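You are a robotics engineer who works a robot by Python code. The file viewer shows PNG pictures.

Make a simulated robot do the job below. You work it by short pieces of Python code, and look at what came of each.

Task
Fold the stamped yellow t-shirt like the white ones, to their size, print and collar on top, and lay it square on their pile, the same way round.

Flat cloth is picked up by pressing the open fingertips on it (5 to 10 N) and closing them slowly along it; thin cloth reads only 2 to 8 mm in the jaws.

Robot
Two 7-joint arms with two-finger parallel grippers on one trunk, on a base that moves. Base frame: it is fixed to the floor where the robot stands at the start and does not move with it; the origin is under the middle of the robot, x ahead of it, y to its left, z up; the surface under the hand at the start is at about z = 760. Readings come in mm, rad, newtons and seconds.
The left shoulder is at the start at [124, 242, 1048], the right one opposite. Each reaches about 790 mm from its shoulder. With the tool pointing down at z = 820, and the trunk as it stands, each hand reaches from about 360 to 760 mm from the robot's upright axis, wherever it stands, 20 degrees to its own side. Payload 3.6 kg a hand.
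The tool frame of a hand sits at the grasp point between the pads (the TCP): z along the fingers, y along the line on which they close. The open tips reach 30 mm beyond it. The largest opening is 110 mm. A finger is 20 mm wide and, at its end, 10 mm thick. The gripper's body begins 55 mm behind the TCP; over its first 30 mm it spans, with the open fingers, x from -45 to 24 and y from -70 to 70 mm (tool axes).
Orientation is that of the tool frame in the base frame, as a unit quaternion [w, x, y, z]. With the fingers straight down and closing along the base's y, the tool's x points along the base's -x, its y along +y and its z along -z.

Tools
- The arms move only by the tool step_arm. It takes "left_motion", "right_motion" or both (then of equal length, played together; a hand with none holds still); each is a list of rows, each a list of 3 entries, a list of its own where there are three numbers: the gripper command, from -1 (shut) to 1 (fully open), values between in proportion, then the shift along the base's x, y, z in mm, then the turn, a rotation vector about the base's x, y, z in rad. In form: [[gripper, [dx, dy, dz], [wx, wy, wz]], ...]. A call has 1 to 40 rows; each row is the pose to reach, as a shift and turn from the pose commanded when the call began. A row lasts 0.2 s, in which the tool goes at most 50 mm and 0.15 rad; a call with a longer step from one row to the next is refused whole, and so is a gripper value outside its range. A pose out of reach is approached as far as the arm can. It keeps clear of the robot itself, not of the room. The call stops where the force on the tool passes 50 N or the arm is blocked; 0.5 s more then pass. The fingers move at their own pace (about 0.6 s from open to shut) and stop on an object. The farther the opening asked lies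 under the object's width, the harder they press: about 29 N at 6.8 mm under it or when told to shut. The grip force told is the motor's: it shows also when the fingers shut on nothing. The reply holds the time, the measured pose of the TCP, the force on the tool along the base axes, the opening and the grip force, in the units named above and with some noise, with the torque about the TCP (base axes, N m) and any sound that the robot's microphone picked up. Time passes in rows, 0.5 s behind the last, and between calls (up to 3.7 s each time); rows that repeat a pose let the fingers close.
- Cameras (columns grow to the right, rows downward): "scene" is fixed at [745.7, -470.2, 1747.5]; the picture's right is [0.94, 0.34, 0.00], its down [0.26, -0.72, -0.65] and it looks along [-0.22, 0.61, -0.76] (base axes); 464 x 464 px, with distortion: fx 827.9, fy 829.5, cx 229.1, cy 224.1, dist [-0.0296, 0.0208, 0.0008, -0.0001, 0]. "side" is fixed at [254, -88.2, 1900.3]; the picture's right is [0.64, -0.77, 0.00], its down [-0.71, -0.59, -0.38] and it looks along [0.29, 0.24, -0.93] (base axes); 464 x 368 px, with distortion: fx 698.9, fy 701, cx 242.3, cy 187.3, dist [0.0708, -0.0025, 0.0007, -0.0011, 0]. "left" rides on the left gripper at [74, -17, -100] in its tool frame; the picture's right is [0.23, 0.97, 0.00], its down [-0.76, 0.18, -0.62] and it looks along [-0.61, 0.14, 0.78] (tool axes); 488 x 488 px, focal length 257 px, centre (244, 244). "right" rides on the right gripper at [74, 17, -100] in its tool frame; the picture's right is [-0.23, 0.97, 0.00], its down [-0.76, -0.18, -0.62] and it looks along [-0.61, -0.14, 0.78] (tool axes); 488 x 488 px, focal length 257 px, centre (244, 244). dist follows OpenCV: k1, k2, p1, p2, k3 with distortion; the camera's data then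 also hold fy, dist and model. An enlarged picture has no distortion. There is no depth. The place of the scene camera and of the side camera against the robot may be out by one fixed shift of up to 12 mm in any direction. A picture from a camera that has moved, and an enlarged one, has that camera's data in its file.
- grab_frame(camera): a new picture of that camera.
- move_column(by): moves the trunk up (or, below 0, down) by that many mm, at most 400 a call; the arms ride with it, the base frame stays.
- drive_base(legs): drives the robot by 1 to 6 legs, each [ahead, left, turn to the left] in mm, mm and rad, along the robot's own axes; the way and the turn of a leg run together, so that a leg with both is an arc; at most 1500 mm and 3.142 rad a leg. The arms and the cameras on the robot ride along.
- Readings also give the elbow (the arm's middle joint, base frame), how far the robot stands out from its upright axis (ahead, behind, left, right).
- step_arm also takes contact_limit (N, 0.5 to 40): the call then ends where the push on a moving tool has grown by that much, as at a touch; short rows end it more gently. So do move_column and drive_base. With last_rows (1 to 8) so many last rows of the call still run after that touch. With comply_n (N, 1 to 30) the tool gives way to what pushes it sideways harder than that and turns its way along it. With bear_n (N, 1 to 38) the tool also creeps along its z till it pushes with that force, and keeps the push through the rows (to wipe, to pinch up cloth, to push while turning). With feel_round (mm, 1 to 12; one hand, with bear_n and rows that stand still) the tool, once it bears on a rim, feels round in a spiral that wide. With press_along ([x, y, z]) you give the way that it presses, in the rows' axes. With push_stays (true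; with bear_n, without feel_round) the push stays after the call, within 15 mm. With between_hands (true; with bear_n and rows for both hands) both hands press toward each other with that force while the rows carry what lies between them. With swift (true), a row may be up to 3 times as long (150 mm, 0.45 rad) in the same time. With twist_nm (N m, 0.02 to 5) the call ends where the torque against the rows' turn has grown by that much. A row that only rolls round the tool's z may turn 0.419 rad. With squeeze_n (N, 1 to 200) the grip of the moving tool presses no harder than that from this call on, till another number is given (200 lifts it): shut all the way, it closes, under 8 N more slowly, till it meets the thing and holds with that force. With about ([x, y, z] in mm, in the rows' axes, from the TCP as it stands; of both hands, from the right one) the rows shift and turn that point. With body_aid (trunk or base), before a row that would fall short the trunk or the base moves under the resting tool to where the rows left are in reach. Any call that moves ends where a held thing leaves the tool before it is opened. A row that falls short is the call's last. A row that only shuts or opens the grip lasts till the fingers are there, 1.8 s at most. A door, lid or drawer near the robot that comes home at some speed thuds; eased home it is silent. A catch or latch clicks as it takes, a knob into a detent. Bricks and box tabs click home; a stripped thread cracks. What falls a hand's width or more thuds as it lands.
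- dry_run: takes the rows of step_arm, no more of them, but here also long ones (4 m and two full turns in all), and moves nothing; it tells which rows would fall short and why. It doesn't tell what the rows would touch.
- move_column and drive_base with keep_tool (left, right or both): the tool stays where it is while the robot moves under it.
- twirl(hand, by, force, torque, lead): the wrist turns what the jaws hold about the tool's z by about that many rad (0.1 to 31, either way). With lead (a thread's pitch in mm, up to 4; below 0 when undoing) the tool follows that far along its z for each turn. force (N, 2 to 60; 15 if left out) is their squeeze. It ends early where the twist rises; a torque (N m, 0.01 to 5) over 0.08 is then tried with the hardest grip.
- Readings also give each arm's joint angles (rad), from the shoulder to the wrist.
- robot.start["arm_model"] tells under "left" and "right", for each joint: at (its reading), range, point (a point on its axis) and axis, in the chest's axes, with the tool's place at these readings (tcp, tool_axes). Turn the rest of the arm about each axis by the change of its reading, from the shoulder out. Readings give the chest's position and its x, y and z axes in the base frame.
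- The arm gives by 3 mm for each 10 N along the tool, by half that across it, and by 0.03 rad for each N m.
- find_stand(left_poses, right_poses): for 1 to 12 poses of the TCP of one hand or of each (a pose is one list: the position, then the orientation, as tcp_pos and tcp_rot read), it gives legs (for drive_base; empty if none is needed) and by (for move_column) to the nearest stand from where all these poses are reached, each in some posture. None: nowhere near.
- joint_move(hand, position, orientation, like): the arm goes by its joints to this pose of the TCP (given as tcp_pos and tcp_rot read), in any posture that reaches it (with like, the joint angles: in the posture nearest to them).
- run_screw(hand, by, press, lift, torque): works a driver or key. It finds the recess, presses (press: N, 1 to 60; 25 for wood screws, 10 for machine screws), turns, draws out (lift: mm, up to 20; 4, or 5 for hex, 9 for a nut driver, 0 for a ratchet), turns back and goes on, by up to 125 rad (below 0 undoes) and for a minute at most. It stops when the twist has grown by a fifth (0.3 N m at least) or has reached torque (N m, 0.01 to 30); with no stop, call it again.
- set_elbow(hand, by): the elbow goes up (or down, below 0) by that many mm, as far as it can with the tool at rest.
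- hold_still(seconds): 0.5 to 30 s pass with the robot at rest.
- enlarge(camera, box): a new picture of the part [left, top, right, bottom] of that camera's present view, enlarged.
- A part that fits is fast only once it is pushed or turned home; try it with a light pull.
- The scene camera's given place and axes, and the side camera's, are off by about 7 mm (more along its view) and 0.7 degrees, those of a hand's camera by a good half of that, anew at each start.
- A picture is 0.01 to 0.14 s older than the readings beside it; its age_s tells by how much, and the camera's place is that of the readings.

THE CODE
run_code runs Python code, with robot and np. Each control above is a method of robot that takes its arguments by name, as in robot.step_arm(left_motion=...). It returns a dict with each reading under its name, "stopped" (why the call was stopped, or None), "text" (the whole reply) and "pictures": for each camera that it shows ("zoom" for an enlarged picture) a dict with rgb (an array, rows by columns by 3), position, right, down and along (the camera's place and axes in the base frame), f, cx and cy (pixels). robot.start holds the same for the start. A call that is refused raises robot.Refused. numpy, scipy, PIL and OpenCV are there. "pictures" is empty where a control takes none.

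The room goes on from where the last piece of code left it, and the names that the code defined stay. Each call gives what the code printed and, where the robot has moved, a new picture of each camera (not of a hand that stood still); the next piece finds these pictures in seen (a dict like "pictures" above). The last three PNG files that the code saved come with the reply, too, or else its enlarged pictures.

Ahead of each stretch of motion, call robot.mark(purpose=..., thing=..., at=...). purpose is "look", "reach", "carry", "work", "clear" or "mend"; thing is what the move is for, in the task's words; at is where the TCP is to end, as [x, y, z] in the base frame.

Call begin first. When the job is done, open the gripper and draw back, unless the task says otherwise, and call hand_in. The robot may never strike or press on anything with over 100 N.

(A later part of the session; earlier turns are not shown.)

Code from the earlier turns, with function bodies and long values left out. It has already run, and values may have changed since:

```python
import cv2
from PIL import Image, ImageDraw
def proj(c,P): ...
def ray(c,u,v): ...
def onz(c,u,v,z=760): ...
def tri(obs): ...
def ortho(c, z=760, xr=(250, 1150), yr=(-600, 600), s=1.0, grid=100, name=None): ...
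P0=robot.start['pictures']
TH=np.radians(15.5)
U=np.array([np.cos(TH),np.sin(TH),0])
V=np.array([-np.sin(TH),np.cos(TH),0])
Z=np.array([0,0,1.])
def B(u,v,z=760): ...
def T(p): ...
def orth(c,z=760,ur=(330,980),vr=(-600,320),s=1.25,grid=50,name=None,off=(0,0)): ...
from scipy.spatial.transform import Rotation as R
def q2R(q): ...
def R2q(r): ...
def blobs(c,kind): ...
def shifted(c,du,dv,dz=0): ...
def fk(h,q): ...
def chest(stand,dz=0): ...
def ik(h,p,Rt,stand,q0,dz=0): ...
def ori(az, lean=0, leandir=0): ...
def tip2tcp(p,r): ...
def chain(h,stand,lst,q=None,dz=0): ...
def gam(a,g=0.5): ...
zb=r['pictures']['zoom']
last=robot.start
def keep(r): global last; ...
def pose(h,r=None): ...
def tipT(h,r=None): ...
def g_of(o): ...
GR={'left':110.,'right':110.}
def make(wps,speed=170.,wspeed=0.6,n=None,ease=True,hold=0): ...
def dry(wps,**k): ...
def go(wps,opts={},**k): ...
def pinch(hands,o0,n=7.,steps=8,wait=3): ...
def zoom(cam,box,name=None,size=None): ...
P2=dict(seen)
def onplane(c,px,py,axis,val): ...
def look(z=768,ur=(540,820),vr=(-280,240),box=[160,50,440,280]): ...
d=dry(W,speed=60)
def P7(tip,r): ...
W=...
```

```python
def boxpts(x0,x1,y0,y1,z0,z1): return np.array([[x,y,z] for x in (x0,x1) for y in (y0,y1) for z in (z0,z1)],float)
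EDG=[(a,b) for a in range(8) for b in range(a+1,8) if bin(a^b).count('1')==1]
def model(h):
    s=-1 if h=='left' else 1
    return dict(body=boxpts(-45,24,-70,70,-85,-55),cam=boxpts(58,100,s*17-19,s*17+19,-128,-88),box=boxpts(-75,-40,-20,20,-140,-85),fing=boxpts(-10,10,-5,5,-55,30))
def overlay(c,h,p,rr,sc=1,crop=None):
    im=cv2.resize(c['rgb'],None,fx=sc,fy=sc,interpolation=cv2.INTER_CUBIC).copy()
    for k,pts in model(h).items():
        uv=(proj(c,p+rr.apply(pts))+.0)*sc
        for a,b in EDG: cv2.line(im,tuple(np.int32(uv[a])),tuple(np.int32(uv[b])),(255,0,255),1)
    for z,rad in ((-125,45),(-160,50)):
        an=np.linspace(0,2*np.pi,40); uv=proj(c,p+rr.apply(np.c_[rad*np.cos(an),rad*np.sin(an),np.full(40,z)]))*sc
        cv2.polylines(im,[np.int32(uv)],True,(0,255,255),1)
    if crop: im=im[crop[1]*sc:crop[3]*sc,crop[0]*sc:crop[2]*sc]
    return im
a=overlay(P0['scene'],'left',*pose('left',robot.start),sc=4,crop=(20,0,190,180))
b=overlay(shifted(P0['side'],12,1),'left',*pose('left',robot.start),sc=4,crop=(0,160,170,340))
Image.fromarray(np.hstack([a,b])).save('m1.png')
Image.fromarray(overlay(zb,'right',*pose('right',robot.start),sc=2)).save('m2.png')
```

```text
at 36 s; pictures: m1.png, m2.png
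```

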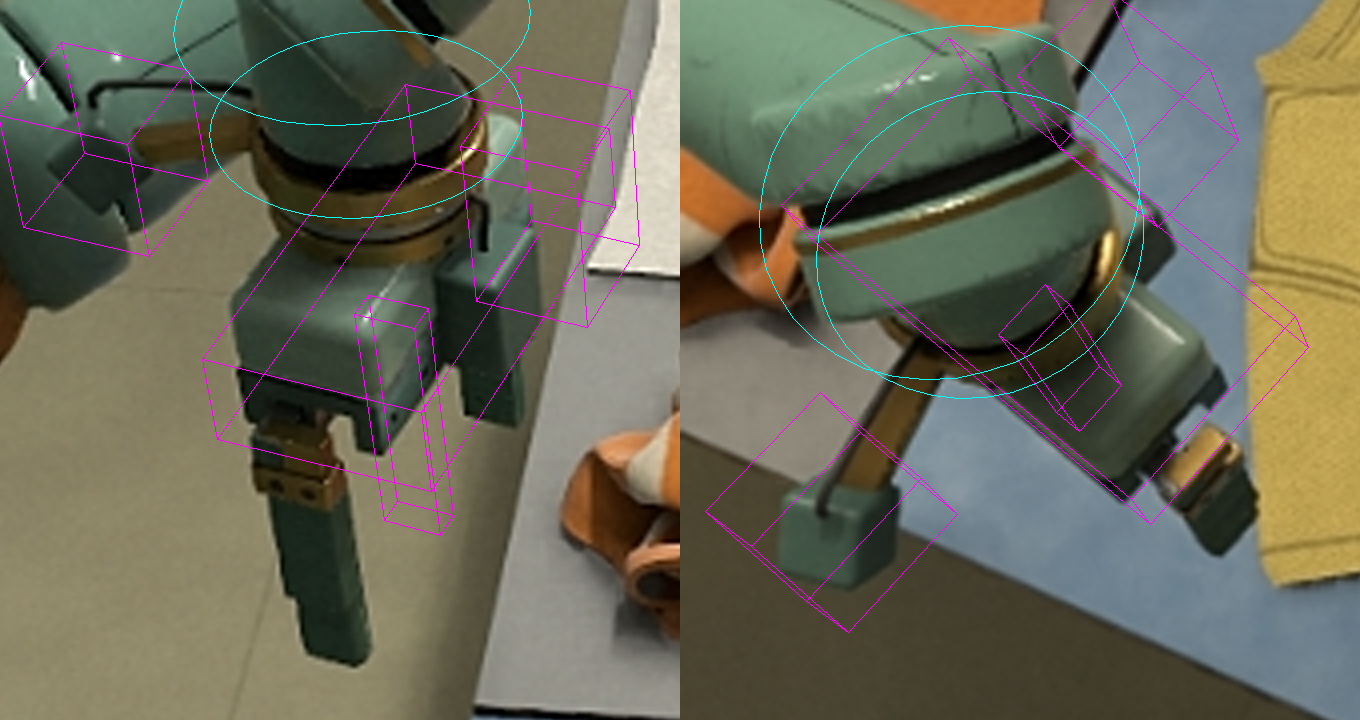

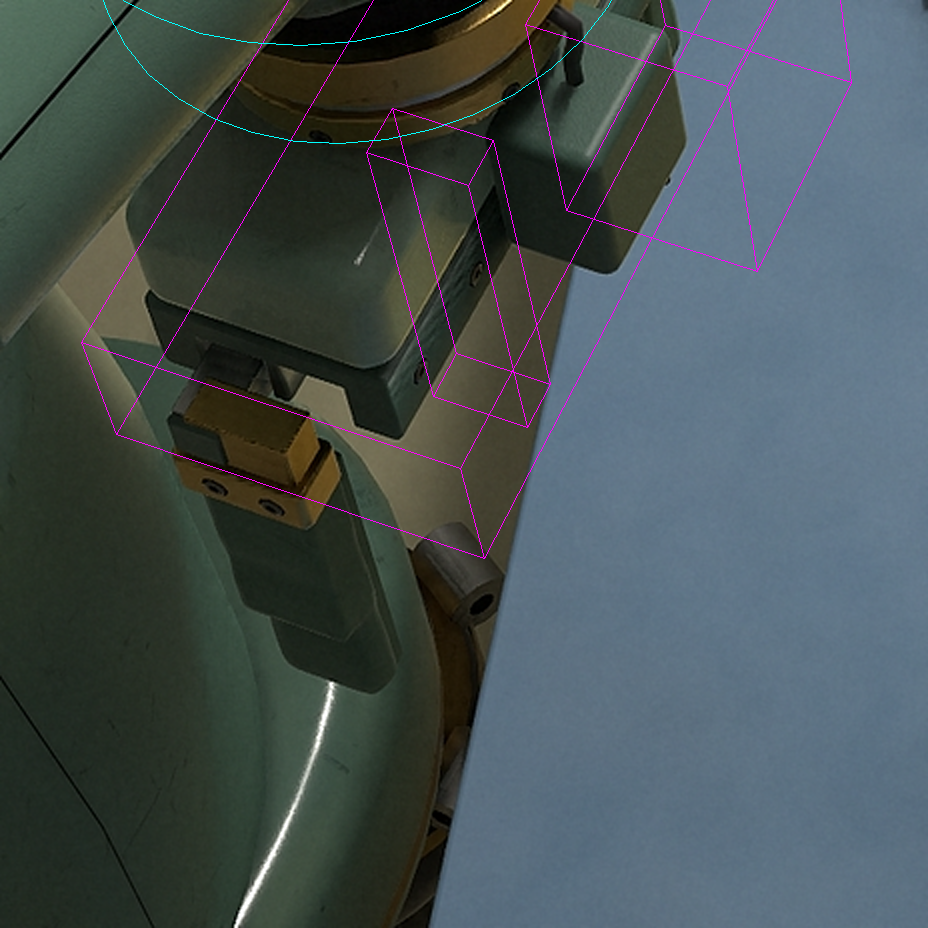

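```python
ims=[]
for cam in ('right','left'):
    c=P2[cam]; im=cv2.resize(gam(c['rgb'],.75),None,fx=2,fy=2,interpolation=cv2.INTER_CUBIC)
    for z,rad,col in ((100,310,(255,0,0)),(300,250,(255,255,0)),(760,200,(0,255,255)),(760,150,(255,0,255))):
        an=np.linspace(-1.5,1.5,60); uv=proj(c,np.array([B(49+rad*np.cos(a),-11+rad*np.sin(a),z) for a in an]))*2
        ok=np.abs(uv).max(1)<3000; cv2.polylines(im,[np.int32(uv[ok])],False,col,1)
    ims.append(im[:560,:700] if cam=='right' else im[:560,276:])
Image.fromarray(np.hstack(ims)).save('m1.png')
def segd(a,b,c,d):
    t=np.linspace(0,1,25)[:,None]; A=a+t*(b-a); C=c+t*(d-c); return np.linalg.norm(A[:,None]-C[None],axis=-1).min()
def both(stand,Lp,Rp,ql,qr,nm='',dz=0):
    ql,el,_=ik('left',tip2tcp(B(*Lp[0]),Lp[1]),Lp[1],stand,ql,dz); qr,er,_=ik('right',tip2tcp(B(*Rp[0]),Rp[1]),Rp[1],stand,qr,dz)
    pl,_,l=fk('left',ql); pr,_,rr=fk('right',qr)
    dd=[segd(l[3],l[5],rr[3],rr[5]),segd(l[5],l[6],rr[3],rr[5]),segd(l[3],l[5],rr[5],rr[6])]
    print(nm,stand,'err %.0f %.0f'%(el,er),'L',np.round(ql,2),'R',np.round(qr,2),'d',np.round(dd)); return ql,qr
for st in [(80,-11,20),(100,-60,25),(100,-100,30),(110,-130,30),(110,-150,40)]:
    ql=np.array(last['left_joint angles']); qr=np.array(last['right_joint angles'])
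    ql,qr=both(st,((600,60,860),ori(-45,15,0)),((680,-130,860),ori(45,10,0)),ql,qr,'mid')
    ql,qr=both(st,((617,-29,763),ori(0,9,0)),((753,-29,763),ori(0,7,180)),ql,qr,'g2')
    ql,qr=both(st,((617,-29,1000),ori(0,9,0)),((753,-29,1000),ori(0,7,180)),ql,qr,'up')
    print()
```

```text
mid (80, -11, 20) err 0 0 L [ 1.81 -0.06 -1.44  1.53 -2.53  1.98 -0.22] R [ 1.95  1.12 -1.58  2.02 -2.28  1.9  -0.15] d [214. 213. 214.]
g2 (80, -11, 20) err 10 0 L [ 1.67 -0.35 -1.57  1.1  -2.45  1.74  0.58] R [ 1.7   0.59 -1.5   1.17 -2.21  1.92  0.31] d [160. 159. 203.]
up (80, -11, 20) err 16 0 L [ 2.32 -0.35 -1.57  1.   -1.85  1.86  0.43] R [ 2.23  0.5  -1.68  1.   -2.15  2.4  -0.03] d [160. 150. 209.]

mid (100, -60, 25) err 0 0 L [ 1.81 -0.02 -1.44  1.61 -2.5   1.96 -0.27] R [ 1.95  1.15 -1.57  2.13 -2.3   1.94 -0.01] d [214. 213. 214.]
g2 (100, -60, 25) err 0 0 L [ 1.54 -0.35 -1.43  1.16 -2.72  1.94  0.39] R [ 1.68  0.66 -1.47  1.32 -2.22  1.91  0.47] d [165. 165. 196.]
up (100, -60, 25) err 4 0 L [ 2.34 -0.35 -1.57  1.03 -1.84  1.89  0.35] R [ 2.22  0.59 -1.63  1.16 -2.15  2.39  0.15] d [166. 158. 199.]

mid (100, -100, 30) err 0 0 L [ 1.81 -0.03 -1.44  1.55 -2.47  1.91 -0.37] R [ 1.95  1.18 -1.57  2.16 -2.32  1.96  0.07] d [214. 213. 214.]
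g2 (100, -100, 30) err 2 0 L [ 1.66 -0.35 -1.57  1.14 -2.45  1.76  0.43] R [ 1.67  0.71 -1.46  1.34 -2.22  1.91  0.53] d [173. 173. 197.]
up (100, -100, 30) err 7 0 L [ 2.34 -0.35 -1.57  1.02 -1.82  1.86  0.28] R [ 2.22  0.64 -1.63  1.19 -2.15  2.4   0.22] d [177. 169. 203.]

mid (110, -130, 30) err 0 0 L [ 1.81  0.07 -1.44  1.63 -2.45  1.91 -0.38] R [ 1.93  1.08 -1.54  2.14 -2.33  1.99  0.14] d [214. 213. 214.]
g2 (110, -130, 30) err 0 0 L [ 1.55 -0.26 -1.43  1.26 -2.69  1.93  0.32] R [ 1.66  0.63 -1.43  1.31 -2.25  1.93  0.57] d [175. 174. 196.]
up (110, -130, 30) err 0 0 L [ 2.09 -0.32 -1.23  1.1  -2.45  2.27  0.08] R [ 2.2   0.56 -1.59  1.16 -2.17  2.4   0.26] d [172. 165. 196.]

mid (110, -150, 40) err 0 0 L [ 1.81 -0.15 -1.43  1.4  -2.43  1.85 -0.54] R [ 1.97  1.34 -1.58  2.26 -2.33  2.    0.16] d [214. 213. 214.]
g2 (110, -150, 40) err 23 0 L [ 1.65 -0.35 -1.57  1.19 -2.42  1.66  0.35] R [ 1.65  0.91 -1.46  1.49 -2.17  1.86  0.68] d [211. 208. 219.]
up (110, -150, 40) err 27 0 L [ 2.35 -0.35 -1.57  1.09 -1.73  1.71  0.24] R [ 2.26  0.83 -1.64  1.34 -2.15  2.41  0.35] d [215. 205. 225.]
at 36 s; pictures: m1.png
```

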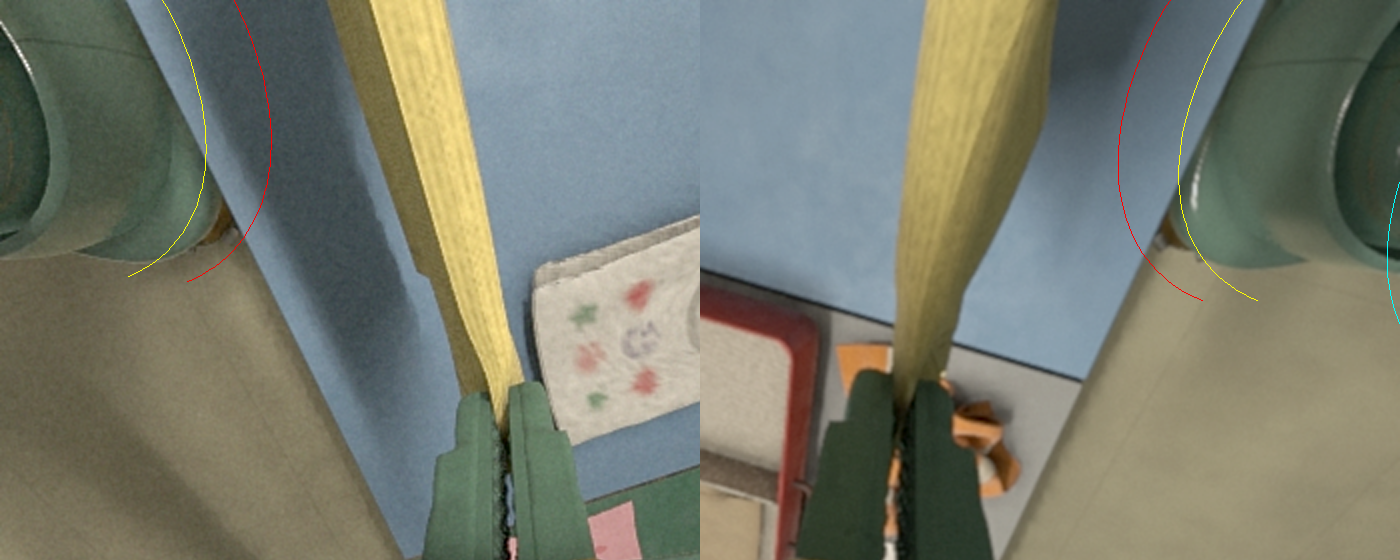

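```python
def pair(cu,cv,z,yaw,lean,half=68,tl=9,tr=7):
    """both hands on the cross fold; yaw 0 as picked, -90 as laid; lean: fingers toward the collar's side"""
    Rz=R.from_euler('z',np.radians(yaw)); ax=Rz.apply(U); col=Rz.apply(V)
    Rl=R.from_rotvec(np.cross(-Z,col)*np.radians(lean))
    c=B(cu,cv,z)
    return (T(c-half*ax),Rl*Rz*ori(0,tl,0)),(T(c+half*ax),Rl*Rz*ori(0,tr,180))
for st,st2 in [((105,-70,20),(70,-380,0)),((105,-70,20),(80,-300,-8)),((110,-100,22),(90,-260,-12))]:
    ql=np.array(last['left_joint angles']); qr=np.array(last['right_joint angles'])
    ql,qr=both(st,((600,60,860),ori(-45,15,0)),((680,-130,860),ori(45,10,0)),ql,qr,'mid')
    ql,qr=both(st,*pair(685,-29,763,0,0),ql,qr,'g2')
    ql,qr=both(st,*pair(670,-29,900,0,0),ql,qr,'up')
    ql,qr=both(st,*pair(650,-29,1000,-20,0),ql,qr,'up')
    hd=np.radians(st[2]); rr=640
    ql,qr=both(st,*pair(st[0]+rr*np.cos(hd-.12),st[1]+rr*np.sin(hd-.12),1020,-90+st[2]-st2[2],15),ql,qr,'turned')
    ql,qr=both(st2,*pair(820,-382,1010,-90,25),ql,qr,'over')
    ql,qr=both(st2,*pair(790,-382,960,-90,25),ql,qr,'touch')
    ql,qr=both(st2,*pair(700,-382,880,-90,28),ql,qr,'half')
    ql,qr=both(st2,*pair(604,-382,805,-90,30),ql,qr,'lay')
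    ql,qr=both(st2,*pair(580,-382,860,-90,20),ql,qr,'off')
    print()
```

```text
mid (105, -70, 20) err 0 0 L [ 1.81  0.15 -1.44  1.76 -2.5   1.98 -0.2 ] R [ 1.92  0.96 -1.54  2.05 -2.32  1.95  0.01] d [214. 213. 214.]
g2 (105, -70, 20) err 0 0 L [ 1.54 -0.18 -1.42  1.36 -2.74  2.    0.46] R [ 1.68  0.47 -1.46  1.18 -2.26  1.94  0.42] d [161. 161. 196.]
up (105, -70, 20) err 0 0 L [ 1.83 -0.18 -1.3   1.43 -2.6   2.23  0.41] R [ 1.95  0.5  -1.48  1.27 -2.2   2.21  0.36] d [169. 165. 196.]
up (105, -70, 20) err 0 0 L [ 2.04 -0.09 -1.21  1.45 -2.4   2.31  0.02] R [ 2.13  0.57 -1.44  1.35 -2.2   2.42  0.63] d [195. 191. 196.]
turned (105, -70, 20) err 0 0 L [ 2.11  0.12 -1.33  1.15 -2.27  2.02 -1.21] R [ 1.97  0.47 -1.12  1.41 -2.54  2.3   1.62] d [197. 195. 196.]
over (70, -380, 0) err 0 0 L [ 2.06  0.13 -1.33  0.81 -2.3   1.76 -1.47] R [ 1.98  0.09 -1.1   0.8  -2.62  1.91  1.57] d [197. 195. 196.]
touch (70, -380, 0) err 0 0 L [ 1.95  0.27 -1.33  1.15 -2.37  1.73 -1.27] R [ 1.84  0.22 -1.11  1.15 -2.67  1.94  1.74] d [197. 195. 196.]
half (70, -380, 0) err 0 0 L [ 1.76  0.48 -1.36  1.76 -2.57  1.73 -0.89] R [ 1.61  0.43 -1.16  1.75 -2.81  1.96  2.07] d [197. 195. 196.]
lay (70, -380, 0) err 0 0 L [ 1.65  0.58 -1.54  2.15 -2.81  1.72 -0.55] R [ 1.69  0.57 -1.57  2.15 -2.81  1.75  2.61] d [197. 195. 196.]
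off (70, -380, 0) err 0 0 L [ 1.77  0.57 -1.41  2.13 -2.52  1.86 -0.66] R [ 1.8   0.56 -1.44  2.12 -2.52  1.88  2.49] d [197. 195. 196.]

mid (105, -70, 20) err 0 0 L [ 1.81  0.15 -1.44  1.76 -2.5   1.98 -0.2 ] R [ 1.92  0.96 -1.54  2.05 -2.32  1.95  0.01] d [214. 213. 214.]
g2 (105, -70, 20) err 0 0 L [ 1.54 -0.18 -1.42  1.36 -2.74  2.    0.46] R [ 1.68  0.47 -1.46  1.18 -2.26  1.94  0.42] d [161. 161. 196.]
up (105, -70, 20) err 0 0 L [ 1.83 -0.18 -1.3   1.43 -2.6   2.23  0.41] R [ 1.95  0.5  -1.48  1.27 -2.2   2.21  0.36] d [169. 165. 196.]
up (105, -70, 20) err 0 0 L [ 2.04 -0.09 -1.21  1.45 -2.4   2.31  0.02] R [ 2.13  0.57 -1.44  1.35 -2.2   2.42  0.63] d [195. 191. 196.]
turned (105, -70, 20) err 0 0 L [ 2.12  0.12 -1.35  1.2  -2.3   2.04 -1.04] R [ 1.98  0.47 -1.14  1.34 -2.47  2.24  1.48] d [197. 195. 196.]
over (80, -300, -8) err 0 0 L [ 2.07  0.23 -1.36  1.   -2.35  1.81 -1.27] R [ 2.01  0.01 -1.11  0.66 -2.53  1.84  1.43] d [197. 195. 196.]
touch (80, -300, -8) err 0 0 L [ 1.96  0.34 -1.36  1.28 -2.41  1.79 -1.09] R [ 1.85  0.18 -1.12  1.07 -2.58  1.86  1.62] d [197. 195. 196.]
half (80, -300, -8) err 0 0 L [ 1.79  0.49 -1.41  1.82 -2.63  1.8  -0.72] R [ 1.6   0.43 -1.14  1.72 -2.74  1.88  1.94] d [197. 195. 196.]
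lay (80, -300, -8) err 0 0 L [ 1.78  0.5  -1.68  2.17 -2.81  1.77 -0.29] R [ 1.55  0.62 -1.41  2.14 -2.81  1.73  2.35] d [197. 195. 196.]
off (80, -300, -8) err 0 0 L [ 1.86  0.51 -1.51  2.15 -2.51  1.86 -0.41] R [ 1.69  0.6  -1.32  2.12 -2.54  1.91  2.25] d [197. 195. 196.]

mid (110, -100, 22) err 0 0 L [ 1.81  0.19 -1.44  1.78 -2.48  1.96 -0.25] R [ 1.91  0.93 -1.53  2.06 -2.33  1.97  0.07] d [214. 213. 214.]
g2 (110, -100, 22) err 0 0 L [ 1.54 -0.13 -1.42  1.41 -2.72  1.99  0.44] R [ 1.67  0.45 -1.44  1.18 -2.28  1.95  0.47] d [166. 166. 196.]
up (110, -100, 22) err 0 0 L [ 1.83 -0.13 -1.3   1.48 -2.58  2.23  0.39] R [ 1.94  0.48 -1.47  1.27 -2.22  2.21  0.41] d [174. 170. 196.]
up (110, -100, 22) err 0 0 L [ 2.04 -0.04 -1.22  1.49 -2.37  2.3  -0.02] R [ 2.12  0.56 -1.42  1.35 -2.22  2.43  0.68] d [196. 193. 196.]
turned (110, -100, 22) err 0 0 L [ 2.13  0.12 -1.36  1.23 -2.31  2.06 -0.96] R [ 1.99  0.46 -1.15  1.3  -2.44  2.22  1.4 ] d [197. 195. 196.]
over (90, -260, -12) err 0 0 L [ 2.07  0.27 -1.38  1.09 -2.37  1.84 -1.17] R [ 2.02 -0.02 -1.11  0.6  -2.49  1.82  1.36] d [197. 195. 196.]
touch (90, -260, -12) err 0 0 L [ 1.97  0.36 -1.38  1.35 -2.43  1.81 -1.  ] R [ 1.86  0.16 -1.12  1.04 -2.55  1.84  1.56] d [197. 195. 196.]
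half (90, -260, -12) err 0 0 L [ 1.82  0.48 -1.44  1.85 -2.65  1.84 -0.63] R [ 1.59  0.43 -1.13  1.7  -2.7   1.85  1.87] d [197. 195. 196.]
lay (90, -260, -12) err 0 0 L [ 1.82  0.45 -1.72  2.17 -2.81  1.81 -0.19] R [ 1.46  0.64 -1.31  2.13 -2.81  1.73  2.21] d [197. 195. 196.]
off (90, -260, -12) err 0 0 L [ 1.89  0.47 -1.54  2.16 -2.51  1.88 -0.3 ] R [ 1.63  0.61 -1.24  2.11 -2.57  1.95  2.12] d [197. 195. 196.]
at 36 s; pictures: none, as the robot has not moved
```

```python
tl,tr=tipT('left'),tipT('right')
W={'left':[(tl+[-18,0,28],ori(270,30,0),24),((592,150,840),ori(280,15,0),40),((595,120,870),ori(305,5,0),58)],
   'right':[(tr+[-18,0,28],ori(90,30,0),24),((600,-224,840),ori(78,15,0),40),((630,-215,870),ori(50,3,0),58)]}
GR['left']=GR['right']=22.
m,g=make(W,speed=110)
for k in m: m[k]=[[g_of(22),[0,0,0],[0,0,0]]]*3+m[k]
d=robot.dry_run(**m); print(d['text'])
if 'every row' in d['text']:
    robot.mark(purpose='clear',thing='yellow t-shirt, side folds',at=[float(x) for x in B(593,120,900)])
    r=keep(robot.step_arm(**m)); GR.update(g)
    z5,pl,pr=look(z=770,box=[150,70,430,300])
```

```text
every row is in reach
t 39.1 stop None
 left tip [595.  119.2 869. ] zdir [ 0.09  0.   -1.  ] F [-0.2  0.4  0.2] open 57.0 grip 0 q [ 1.9   0.59 -1.49  1.81 -2.26  1.99 -0.4 ]
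 right tip [ 630.4 -215.3  869.6] zdir [ 0.06 -0.   -1.  ] F [ 0.4 -0.1 -0.2] open 58.1 grip 0 q [ 1.99  0.7  -1.62  1.66 -2.13  1.9  -0.53]
at 39 s; pictures: scene, right, left, side, z2.png, o.png
```

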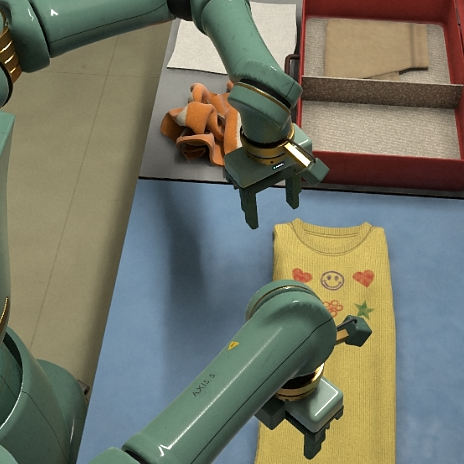

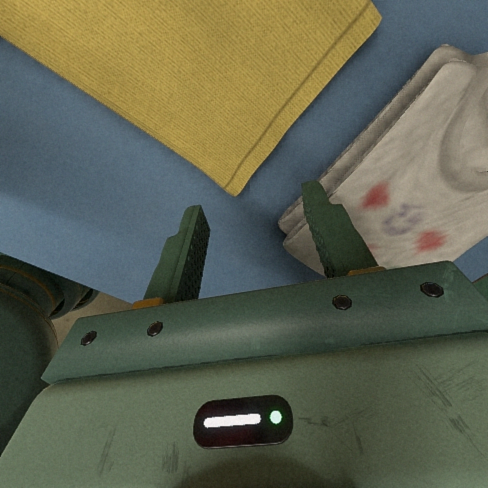

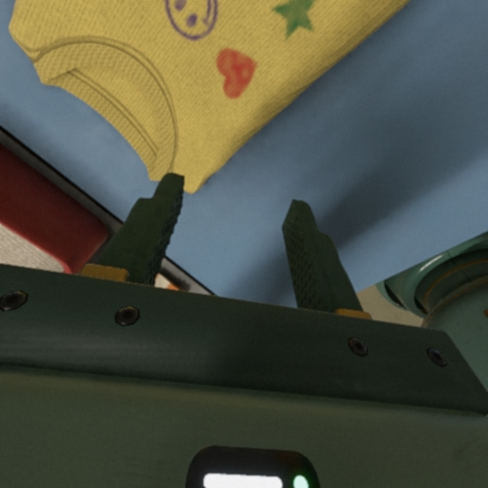

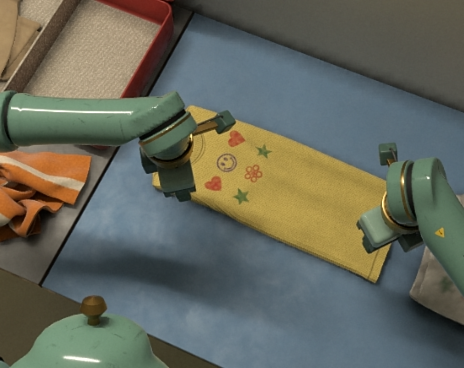

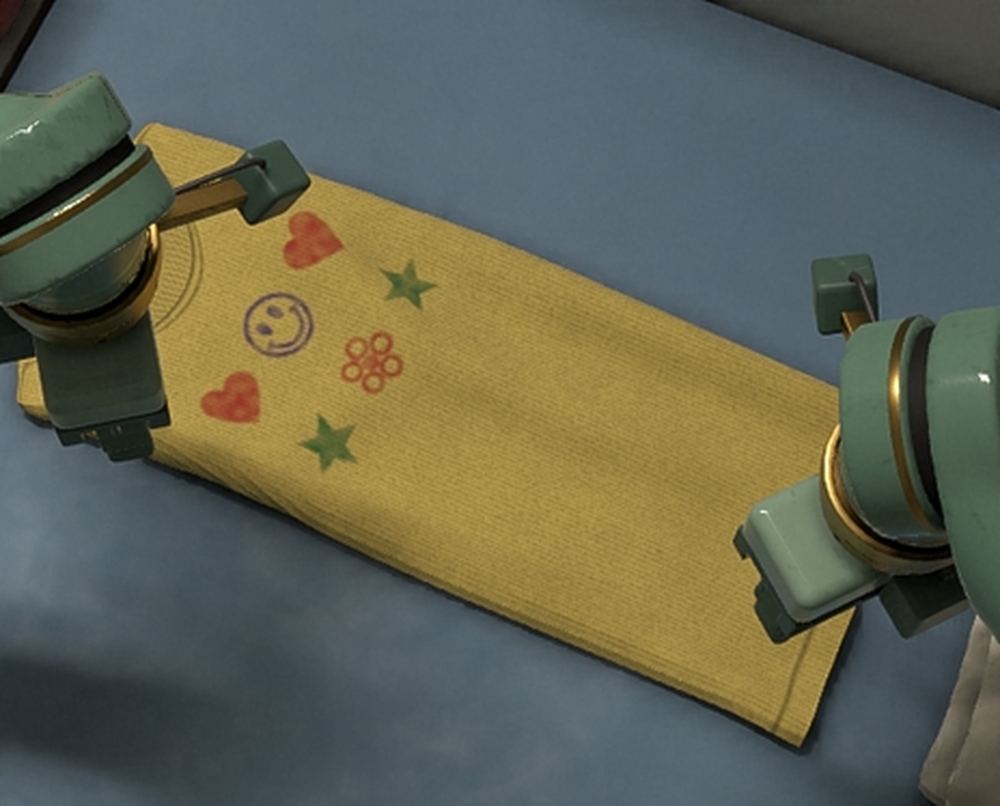

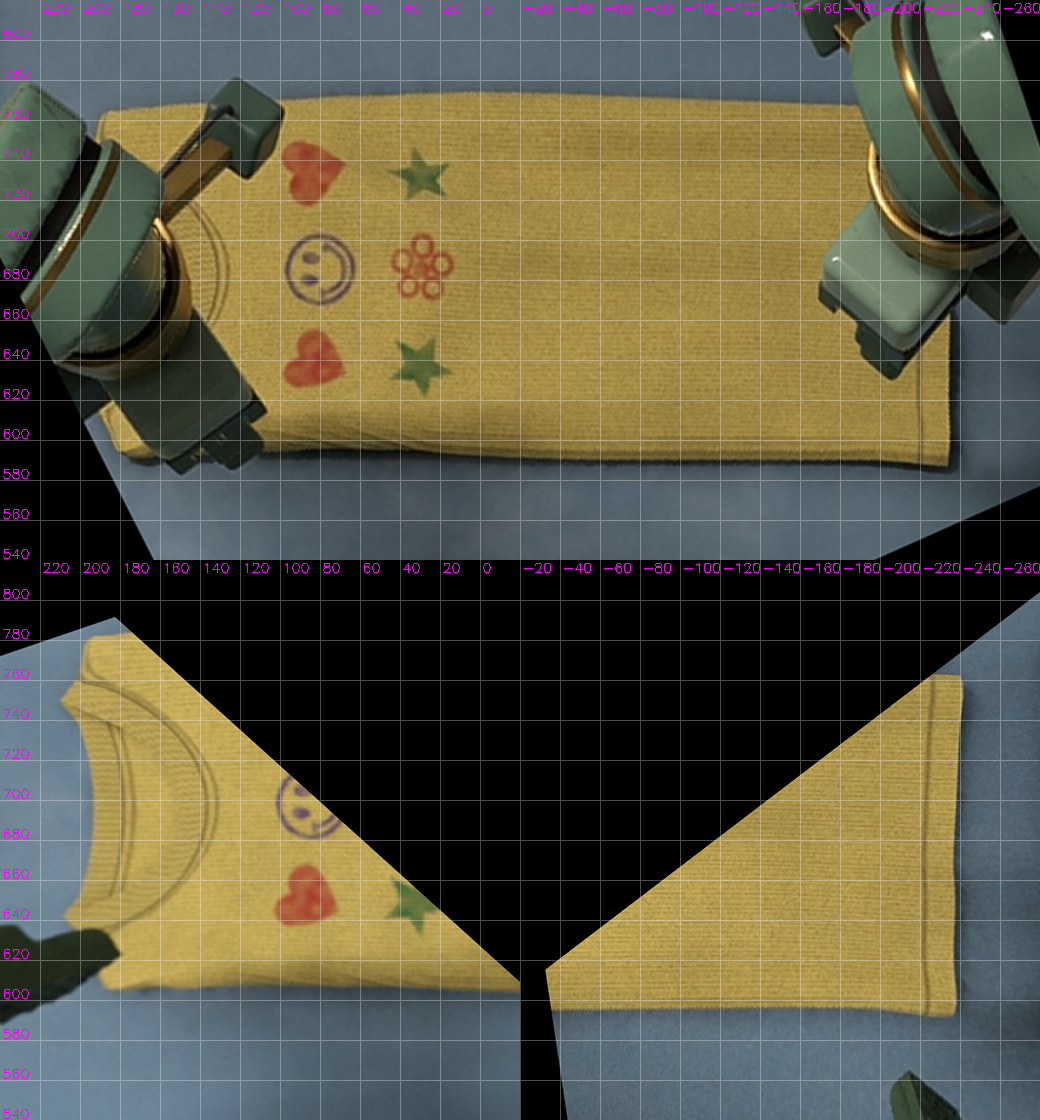

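```python
def leg_to(u,v,hd):
    x,y,h=last['robot x, y, heading']; dth=TH+np.radians(hd)-h
    d=B(u,v,0)-[x,y,0]; a=R.from_euler('z',-(h+dth/2)).apply(d)/np.sinc(dth/2/np.pi)
    return [float(a[0]),float(a[1]),float(dth)]
lg=leg_to(110,-100,22); print(lg)
robot.mark(purpose='reach',thing='yellow t-shirt, cross fold at mid-length',at=[float(x) for x in B(611,-27,792)])
r=keep(robot.drive_base(legs=[lg],keep_tool='left')); print(r['robot x, y, heading'],T([*r['robot x, y, heading'][:2],0]))
```

```text
[43.00089633758032, -99.71770483755795, 0.3824984694978735]
t 42.9 stop None
 left tip [594.5 120.  869.1] zdir [ 0.09  0.   -1.  ] F [ 0.1  0.2 -0.1] open 57.0 grip 0 q [ 1.92  0.31 -1.52  1.68 -2.21  1.93 -0.59]
 right tip [724.  -73.  869.9] zdir [ 0.05  0.02 -1.  ] F [ 0.3 -0.1 -0.3] open 58.1 grip 0 q [ 2.    0.7  -1.62  1.66 -2.13  1.9  -0.53]
[128.2, -69.6, 0.65] [ 104.93763313 -101.32863936    0.        ]
at 43 s; pictures: scene, right, side
```

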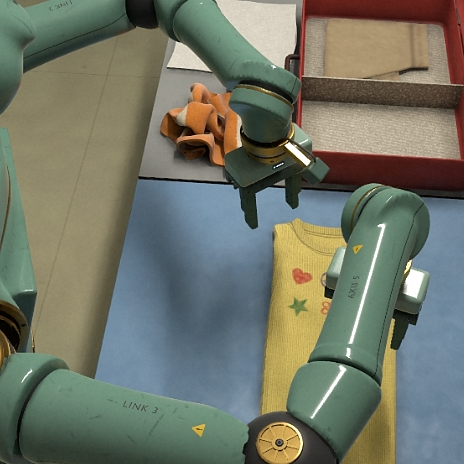

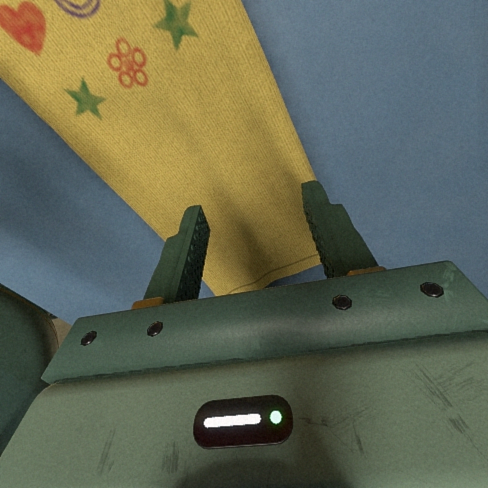

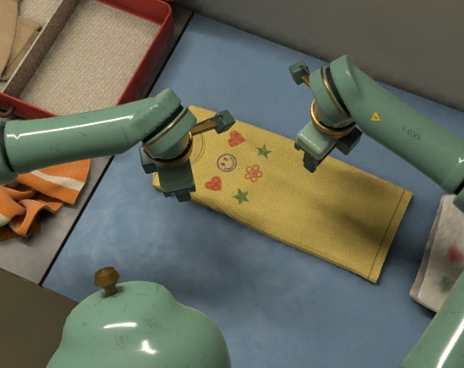

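```python
from scipy.spatial import cKDTree
def cloud(h):
    s=-1 if h=='left' else 1; pts=[]
    for b in [(-25,25,-70,70,-100,-55),(62,97,s*17-15,s*17+15,-128,-92),(-46,-24,-20,20,-110,-60),(-10,10,-45,45,-55,30),(30,80,-10+s*10,10+s*10,-135,-110)]:
        g=np.meshgrid(*[np.linspace(b[2*i],b[2*i+1],max(2,int((b[2*i+1]-b[2*i])/8))) for i in range(3)]); pts.append(np.stack(g,-1).reshape(-1,3))
    an=np.linspace(0,2*np.pi,30)
    for z in range(-240,-100,10): rad=55 if z<-150 else 40; pts.append(np.c_[rad*np.cos(an),rad*np.sin(an),np.full(30,z)])
    return np.vstack(pts)
CL={h:cloud(h) for h in ('left','right')}
def gaps(m):
    out=[]
    for a,b in zip(m['left_motion'],m['right_motion']):
        P=[]
        for h,row in (('left',a),('right',b)):
            p,rr=pose(h); P.append(p+row[1]+(R.from_rotvec(row[2])*rr).apply(CL[h]))
        out.append(cKDTree(P[0]).query(P[1])[0].min())
    return np.round(out)
W={'left':[((603,40,845),ori(340,9,0),58),((611,-27,797),ori(0,9,0),58)],'right':[((748,-38,835),ori(22,5,180),58),((753,-27,797),ori(0,7,180),58)]}
m,_=make(W,speed=130); print(gaps(m)); d=dry(W,speed=130)
if 'every row' in d['text'] and gaps(m).min()>20:
    robot.mark(purpose='reach',thing='yellow t-shirt, cross fold at mid-length',at=[float(x) for x in B(606,-27,827)])
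    r=go(W,speed=130)
    pl=robot.grab_frame(camera='left')['pictures']['left']; pr=robot.grab_frame(camera='right')['pictures']['right']
    a=orth(pl,z=772,ur=(540,820),vr=(-150,110),s=2.5,grid=20);b=orth(pr,z=772,ur=(540,820),vr=(-150,110),s=2.5,grid=20)
    Image.fromarray(np.hstack([a,b])).save('pre.png')
```

```text
[71. 63. 55. 50. 47. 40. 31. 31. 34. 38. 35. 35. 36.]
13 rows: every row is in reach
t 45.9 stop None
 left tip [610.9 -26.4 797.6] zdir [ 0.16  0.   -0.99] F [ 0.   0.4 -0.2] open 57.0 grip 0 q [ 1.7  -0.09 -1.5   1.48 -2.51  1.92  0.55]
 right tip [752.4 -27.2 796.9] zdir [-0.12 -0.   -0.99] F [-0.2 -0.3 -0.2] open 58.1 grip 0 q [ 1.77  0.45 -1.52  1.18 -2.18  1.96  0.48]
at 46 s; pictures: scene, right, left, side, pre.png
```

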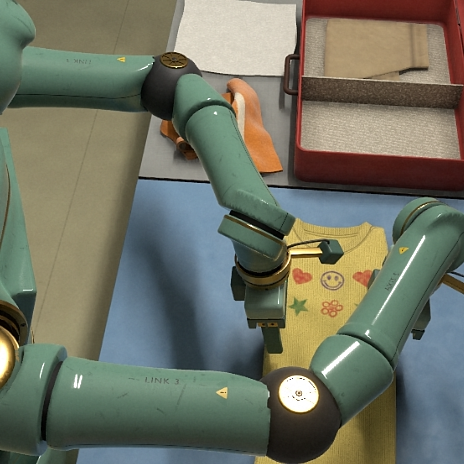

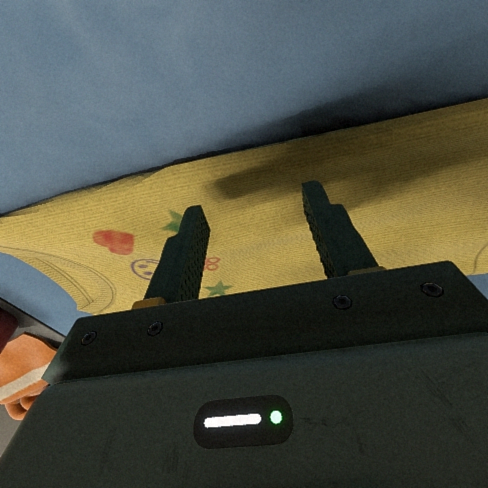

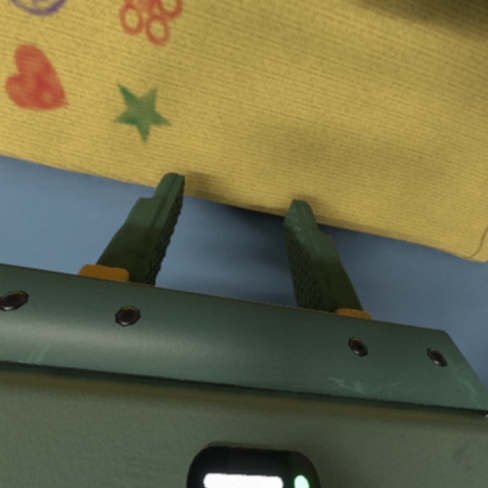

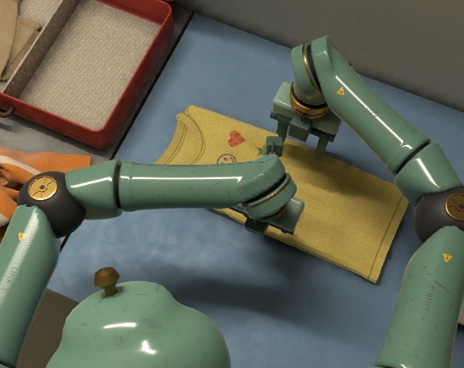

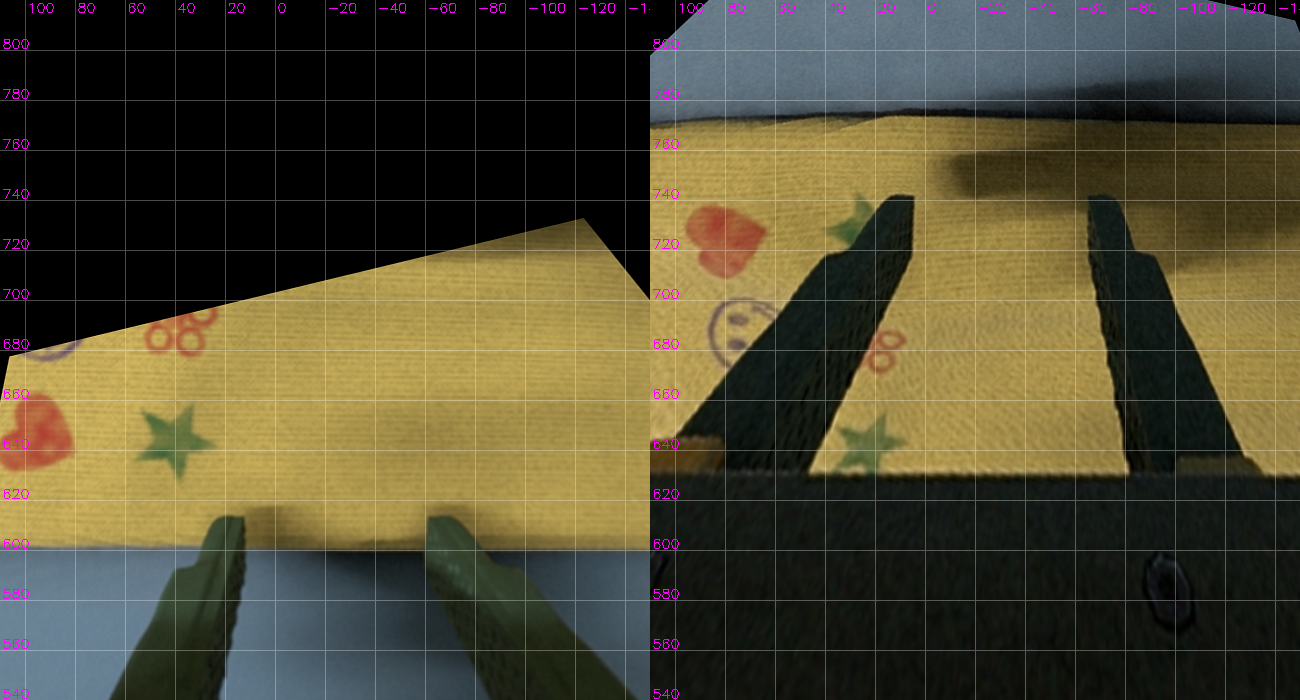

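```python
robot.mark(purpose='reach',thing='yellow t-shirt, cross fold at mid-length',at=[float(x) for x in B(611,-22,792)])
r=go({'left':[((616,-22,781),ori(0,9,0),58),((616,-22,756),None,58)],'right':[((754,-23.5,781),ori(0,7,180),58),((754,-23.5,756),None,58)]},opts=dict(contact_limit=4),speed=40,ease=False)
```

```text
t 48.1 stop stopped in row 6 (left hand): the force on the tool changed by as much as was asked; the commanded pose now lies on the row's line, as far along as the tool got
 left tip [615.5 -22.7 765.4] zdir [ 0.16  0.   -0.99] F [-0.1  0.2  2. ] open 57.0 grip 0 q [ 1.67 -0.09 -1.57  1.44 -2.48  1.81  0.59]
 right tip [755.1 -23.2 764.7] zdir [-0.12 -0.   -0.99] F [-0.4  0.  -0.4] open 58.1 grip 0 q [ 1.71  0.42 -1.52  1.13 -2.19  1.9   0.48]
at 48 s; pictures: scene, right, left, side
```

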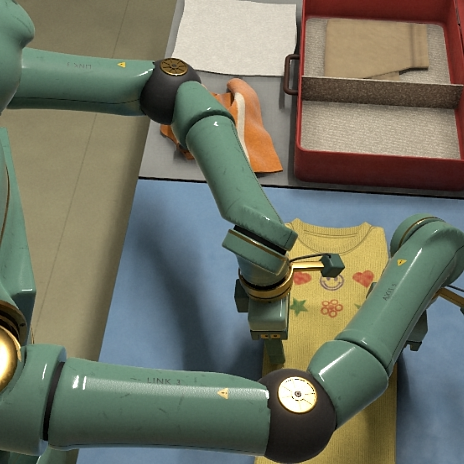

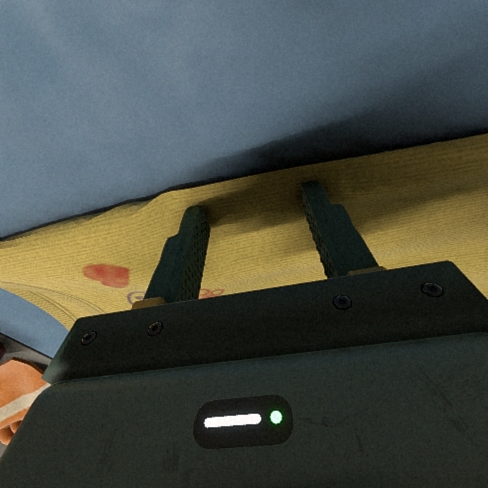

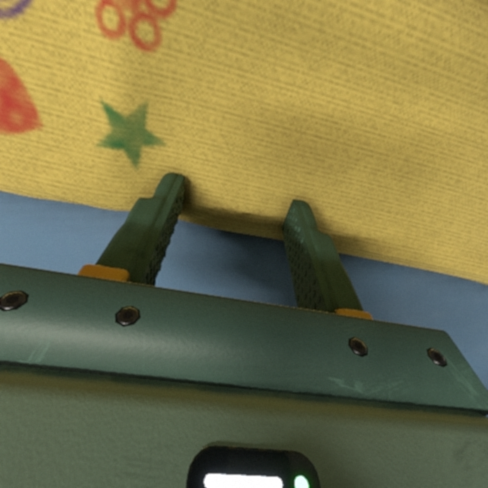

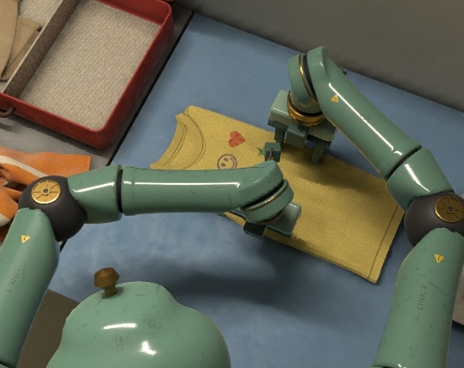

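```python
robot.mark(purpose='work',thing='pinch the yellow t-shirt at mid-length',at=[float(x) for x in B(611,-22,792)])
r=pinch(['left','right'],58,n=8.,steps=9,wait=5)
zoom('right',[130,100,370,340],'z1.png',700); zoom('left',[120,80,360,320],'z2.png',700); zoom('side',[140,80,420,300],'z3.png',900);
```

```text
t 57.5 stop None
 left tip [615.9 -22.8 764.6] zdir [ 0.16 -0.   -0.99] F [0.2 0.8 8.1] open 8.7 grip 17 q [ 1.67 -0.09 -1.57  1.44 -2.48  1.8   0.59]
 right tip [753.1 -23.2 759.9] zdir [-0.12 -0.   -0.99] F [-0.9 -1.1  8.2] open 6.8 grip 13 q [ 1.7   0.42 -1.52  1.14 -2.19  1.88  0.49]
at 58 s; pictures: scene, right, left, side, z1.png, z2.png, z3.png
```

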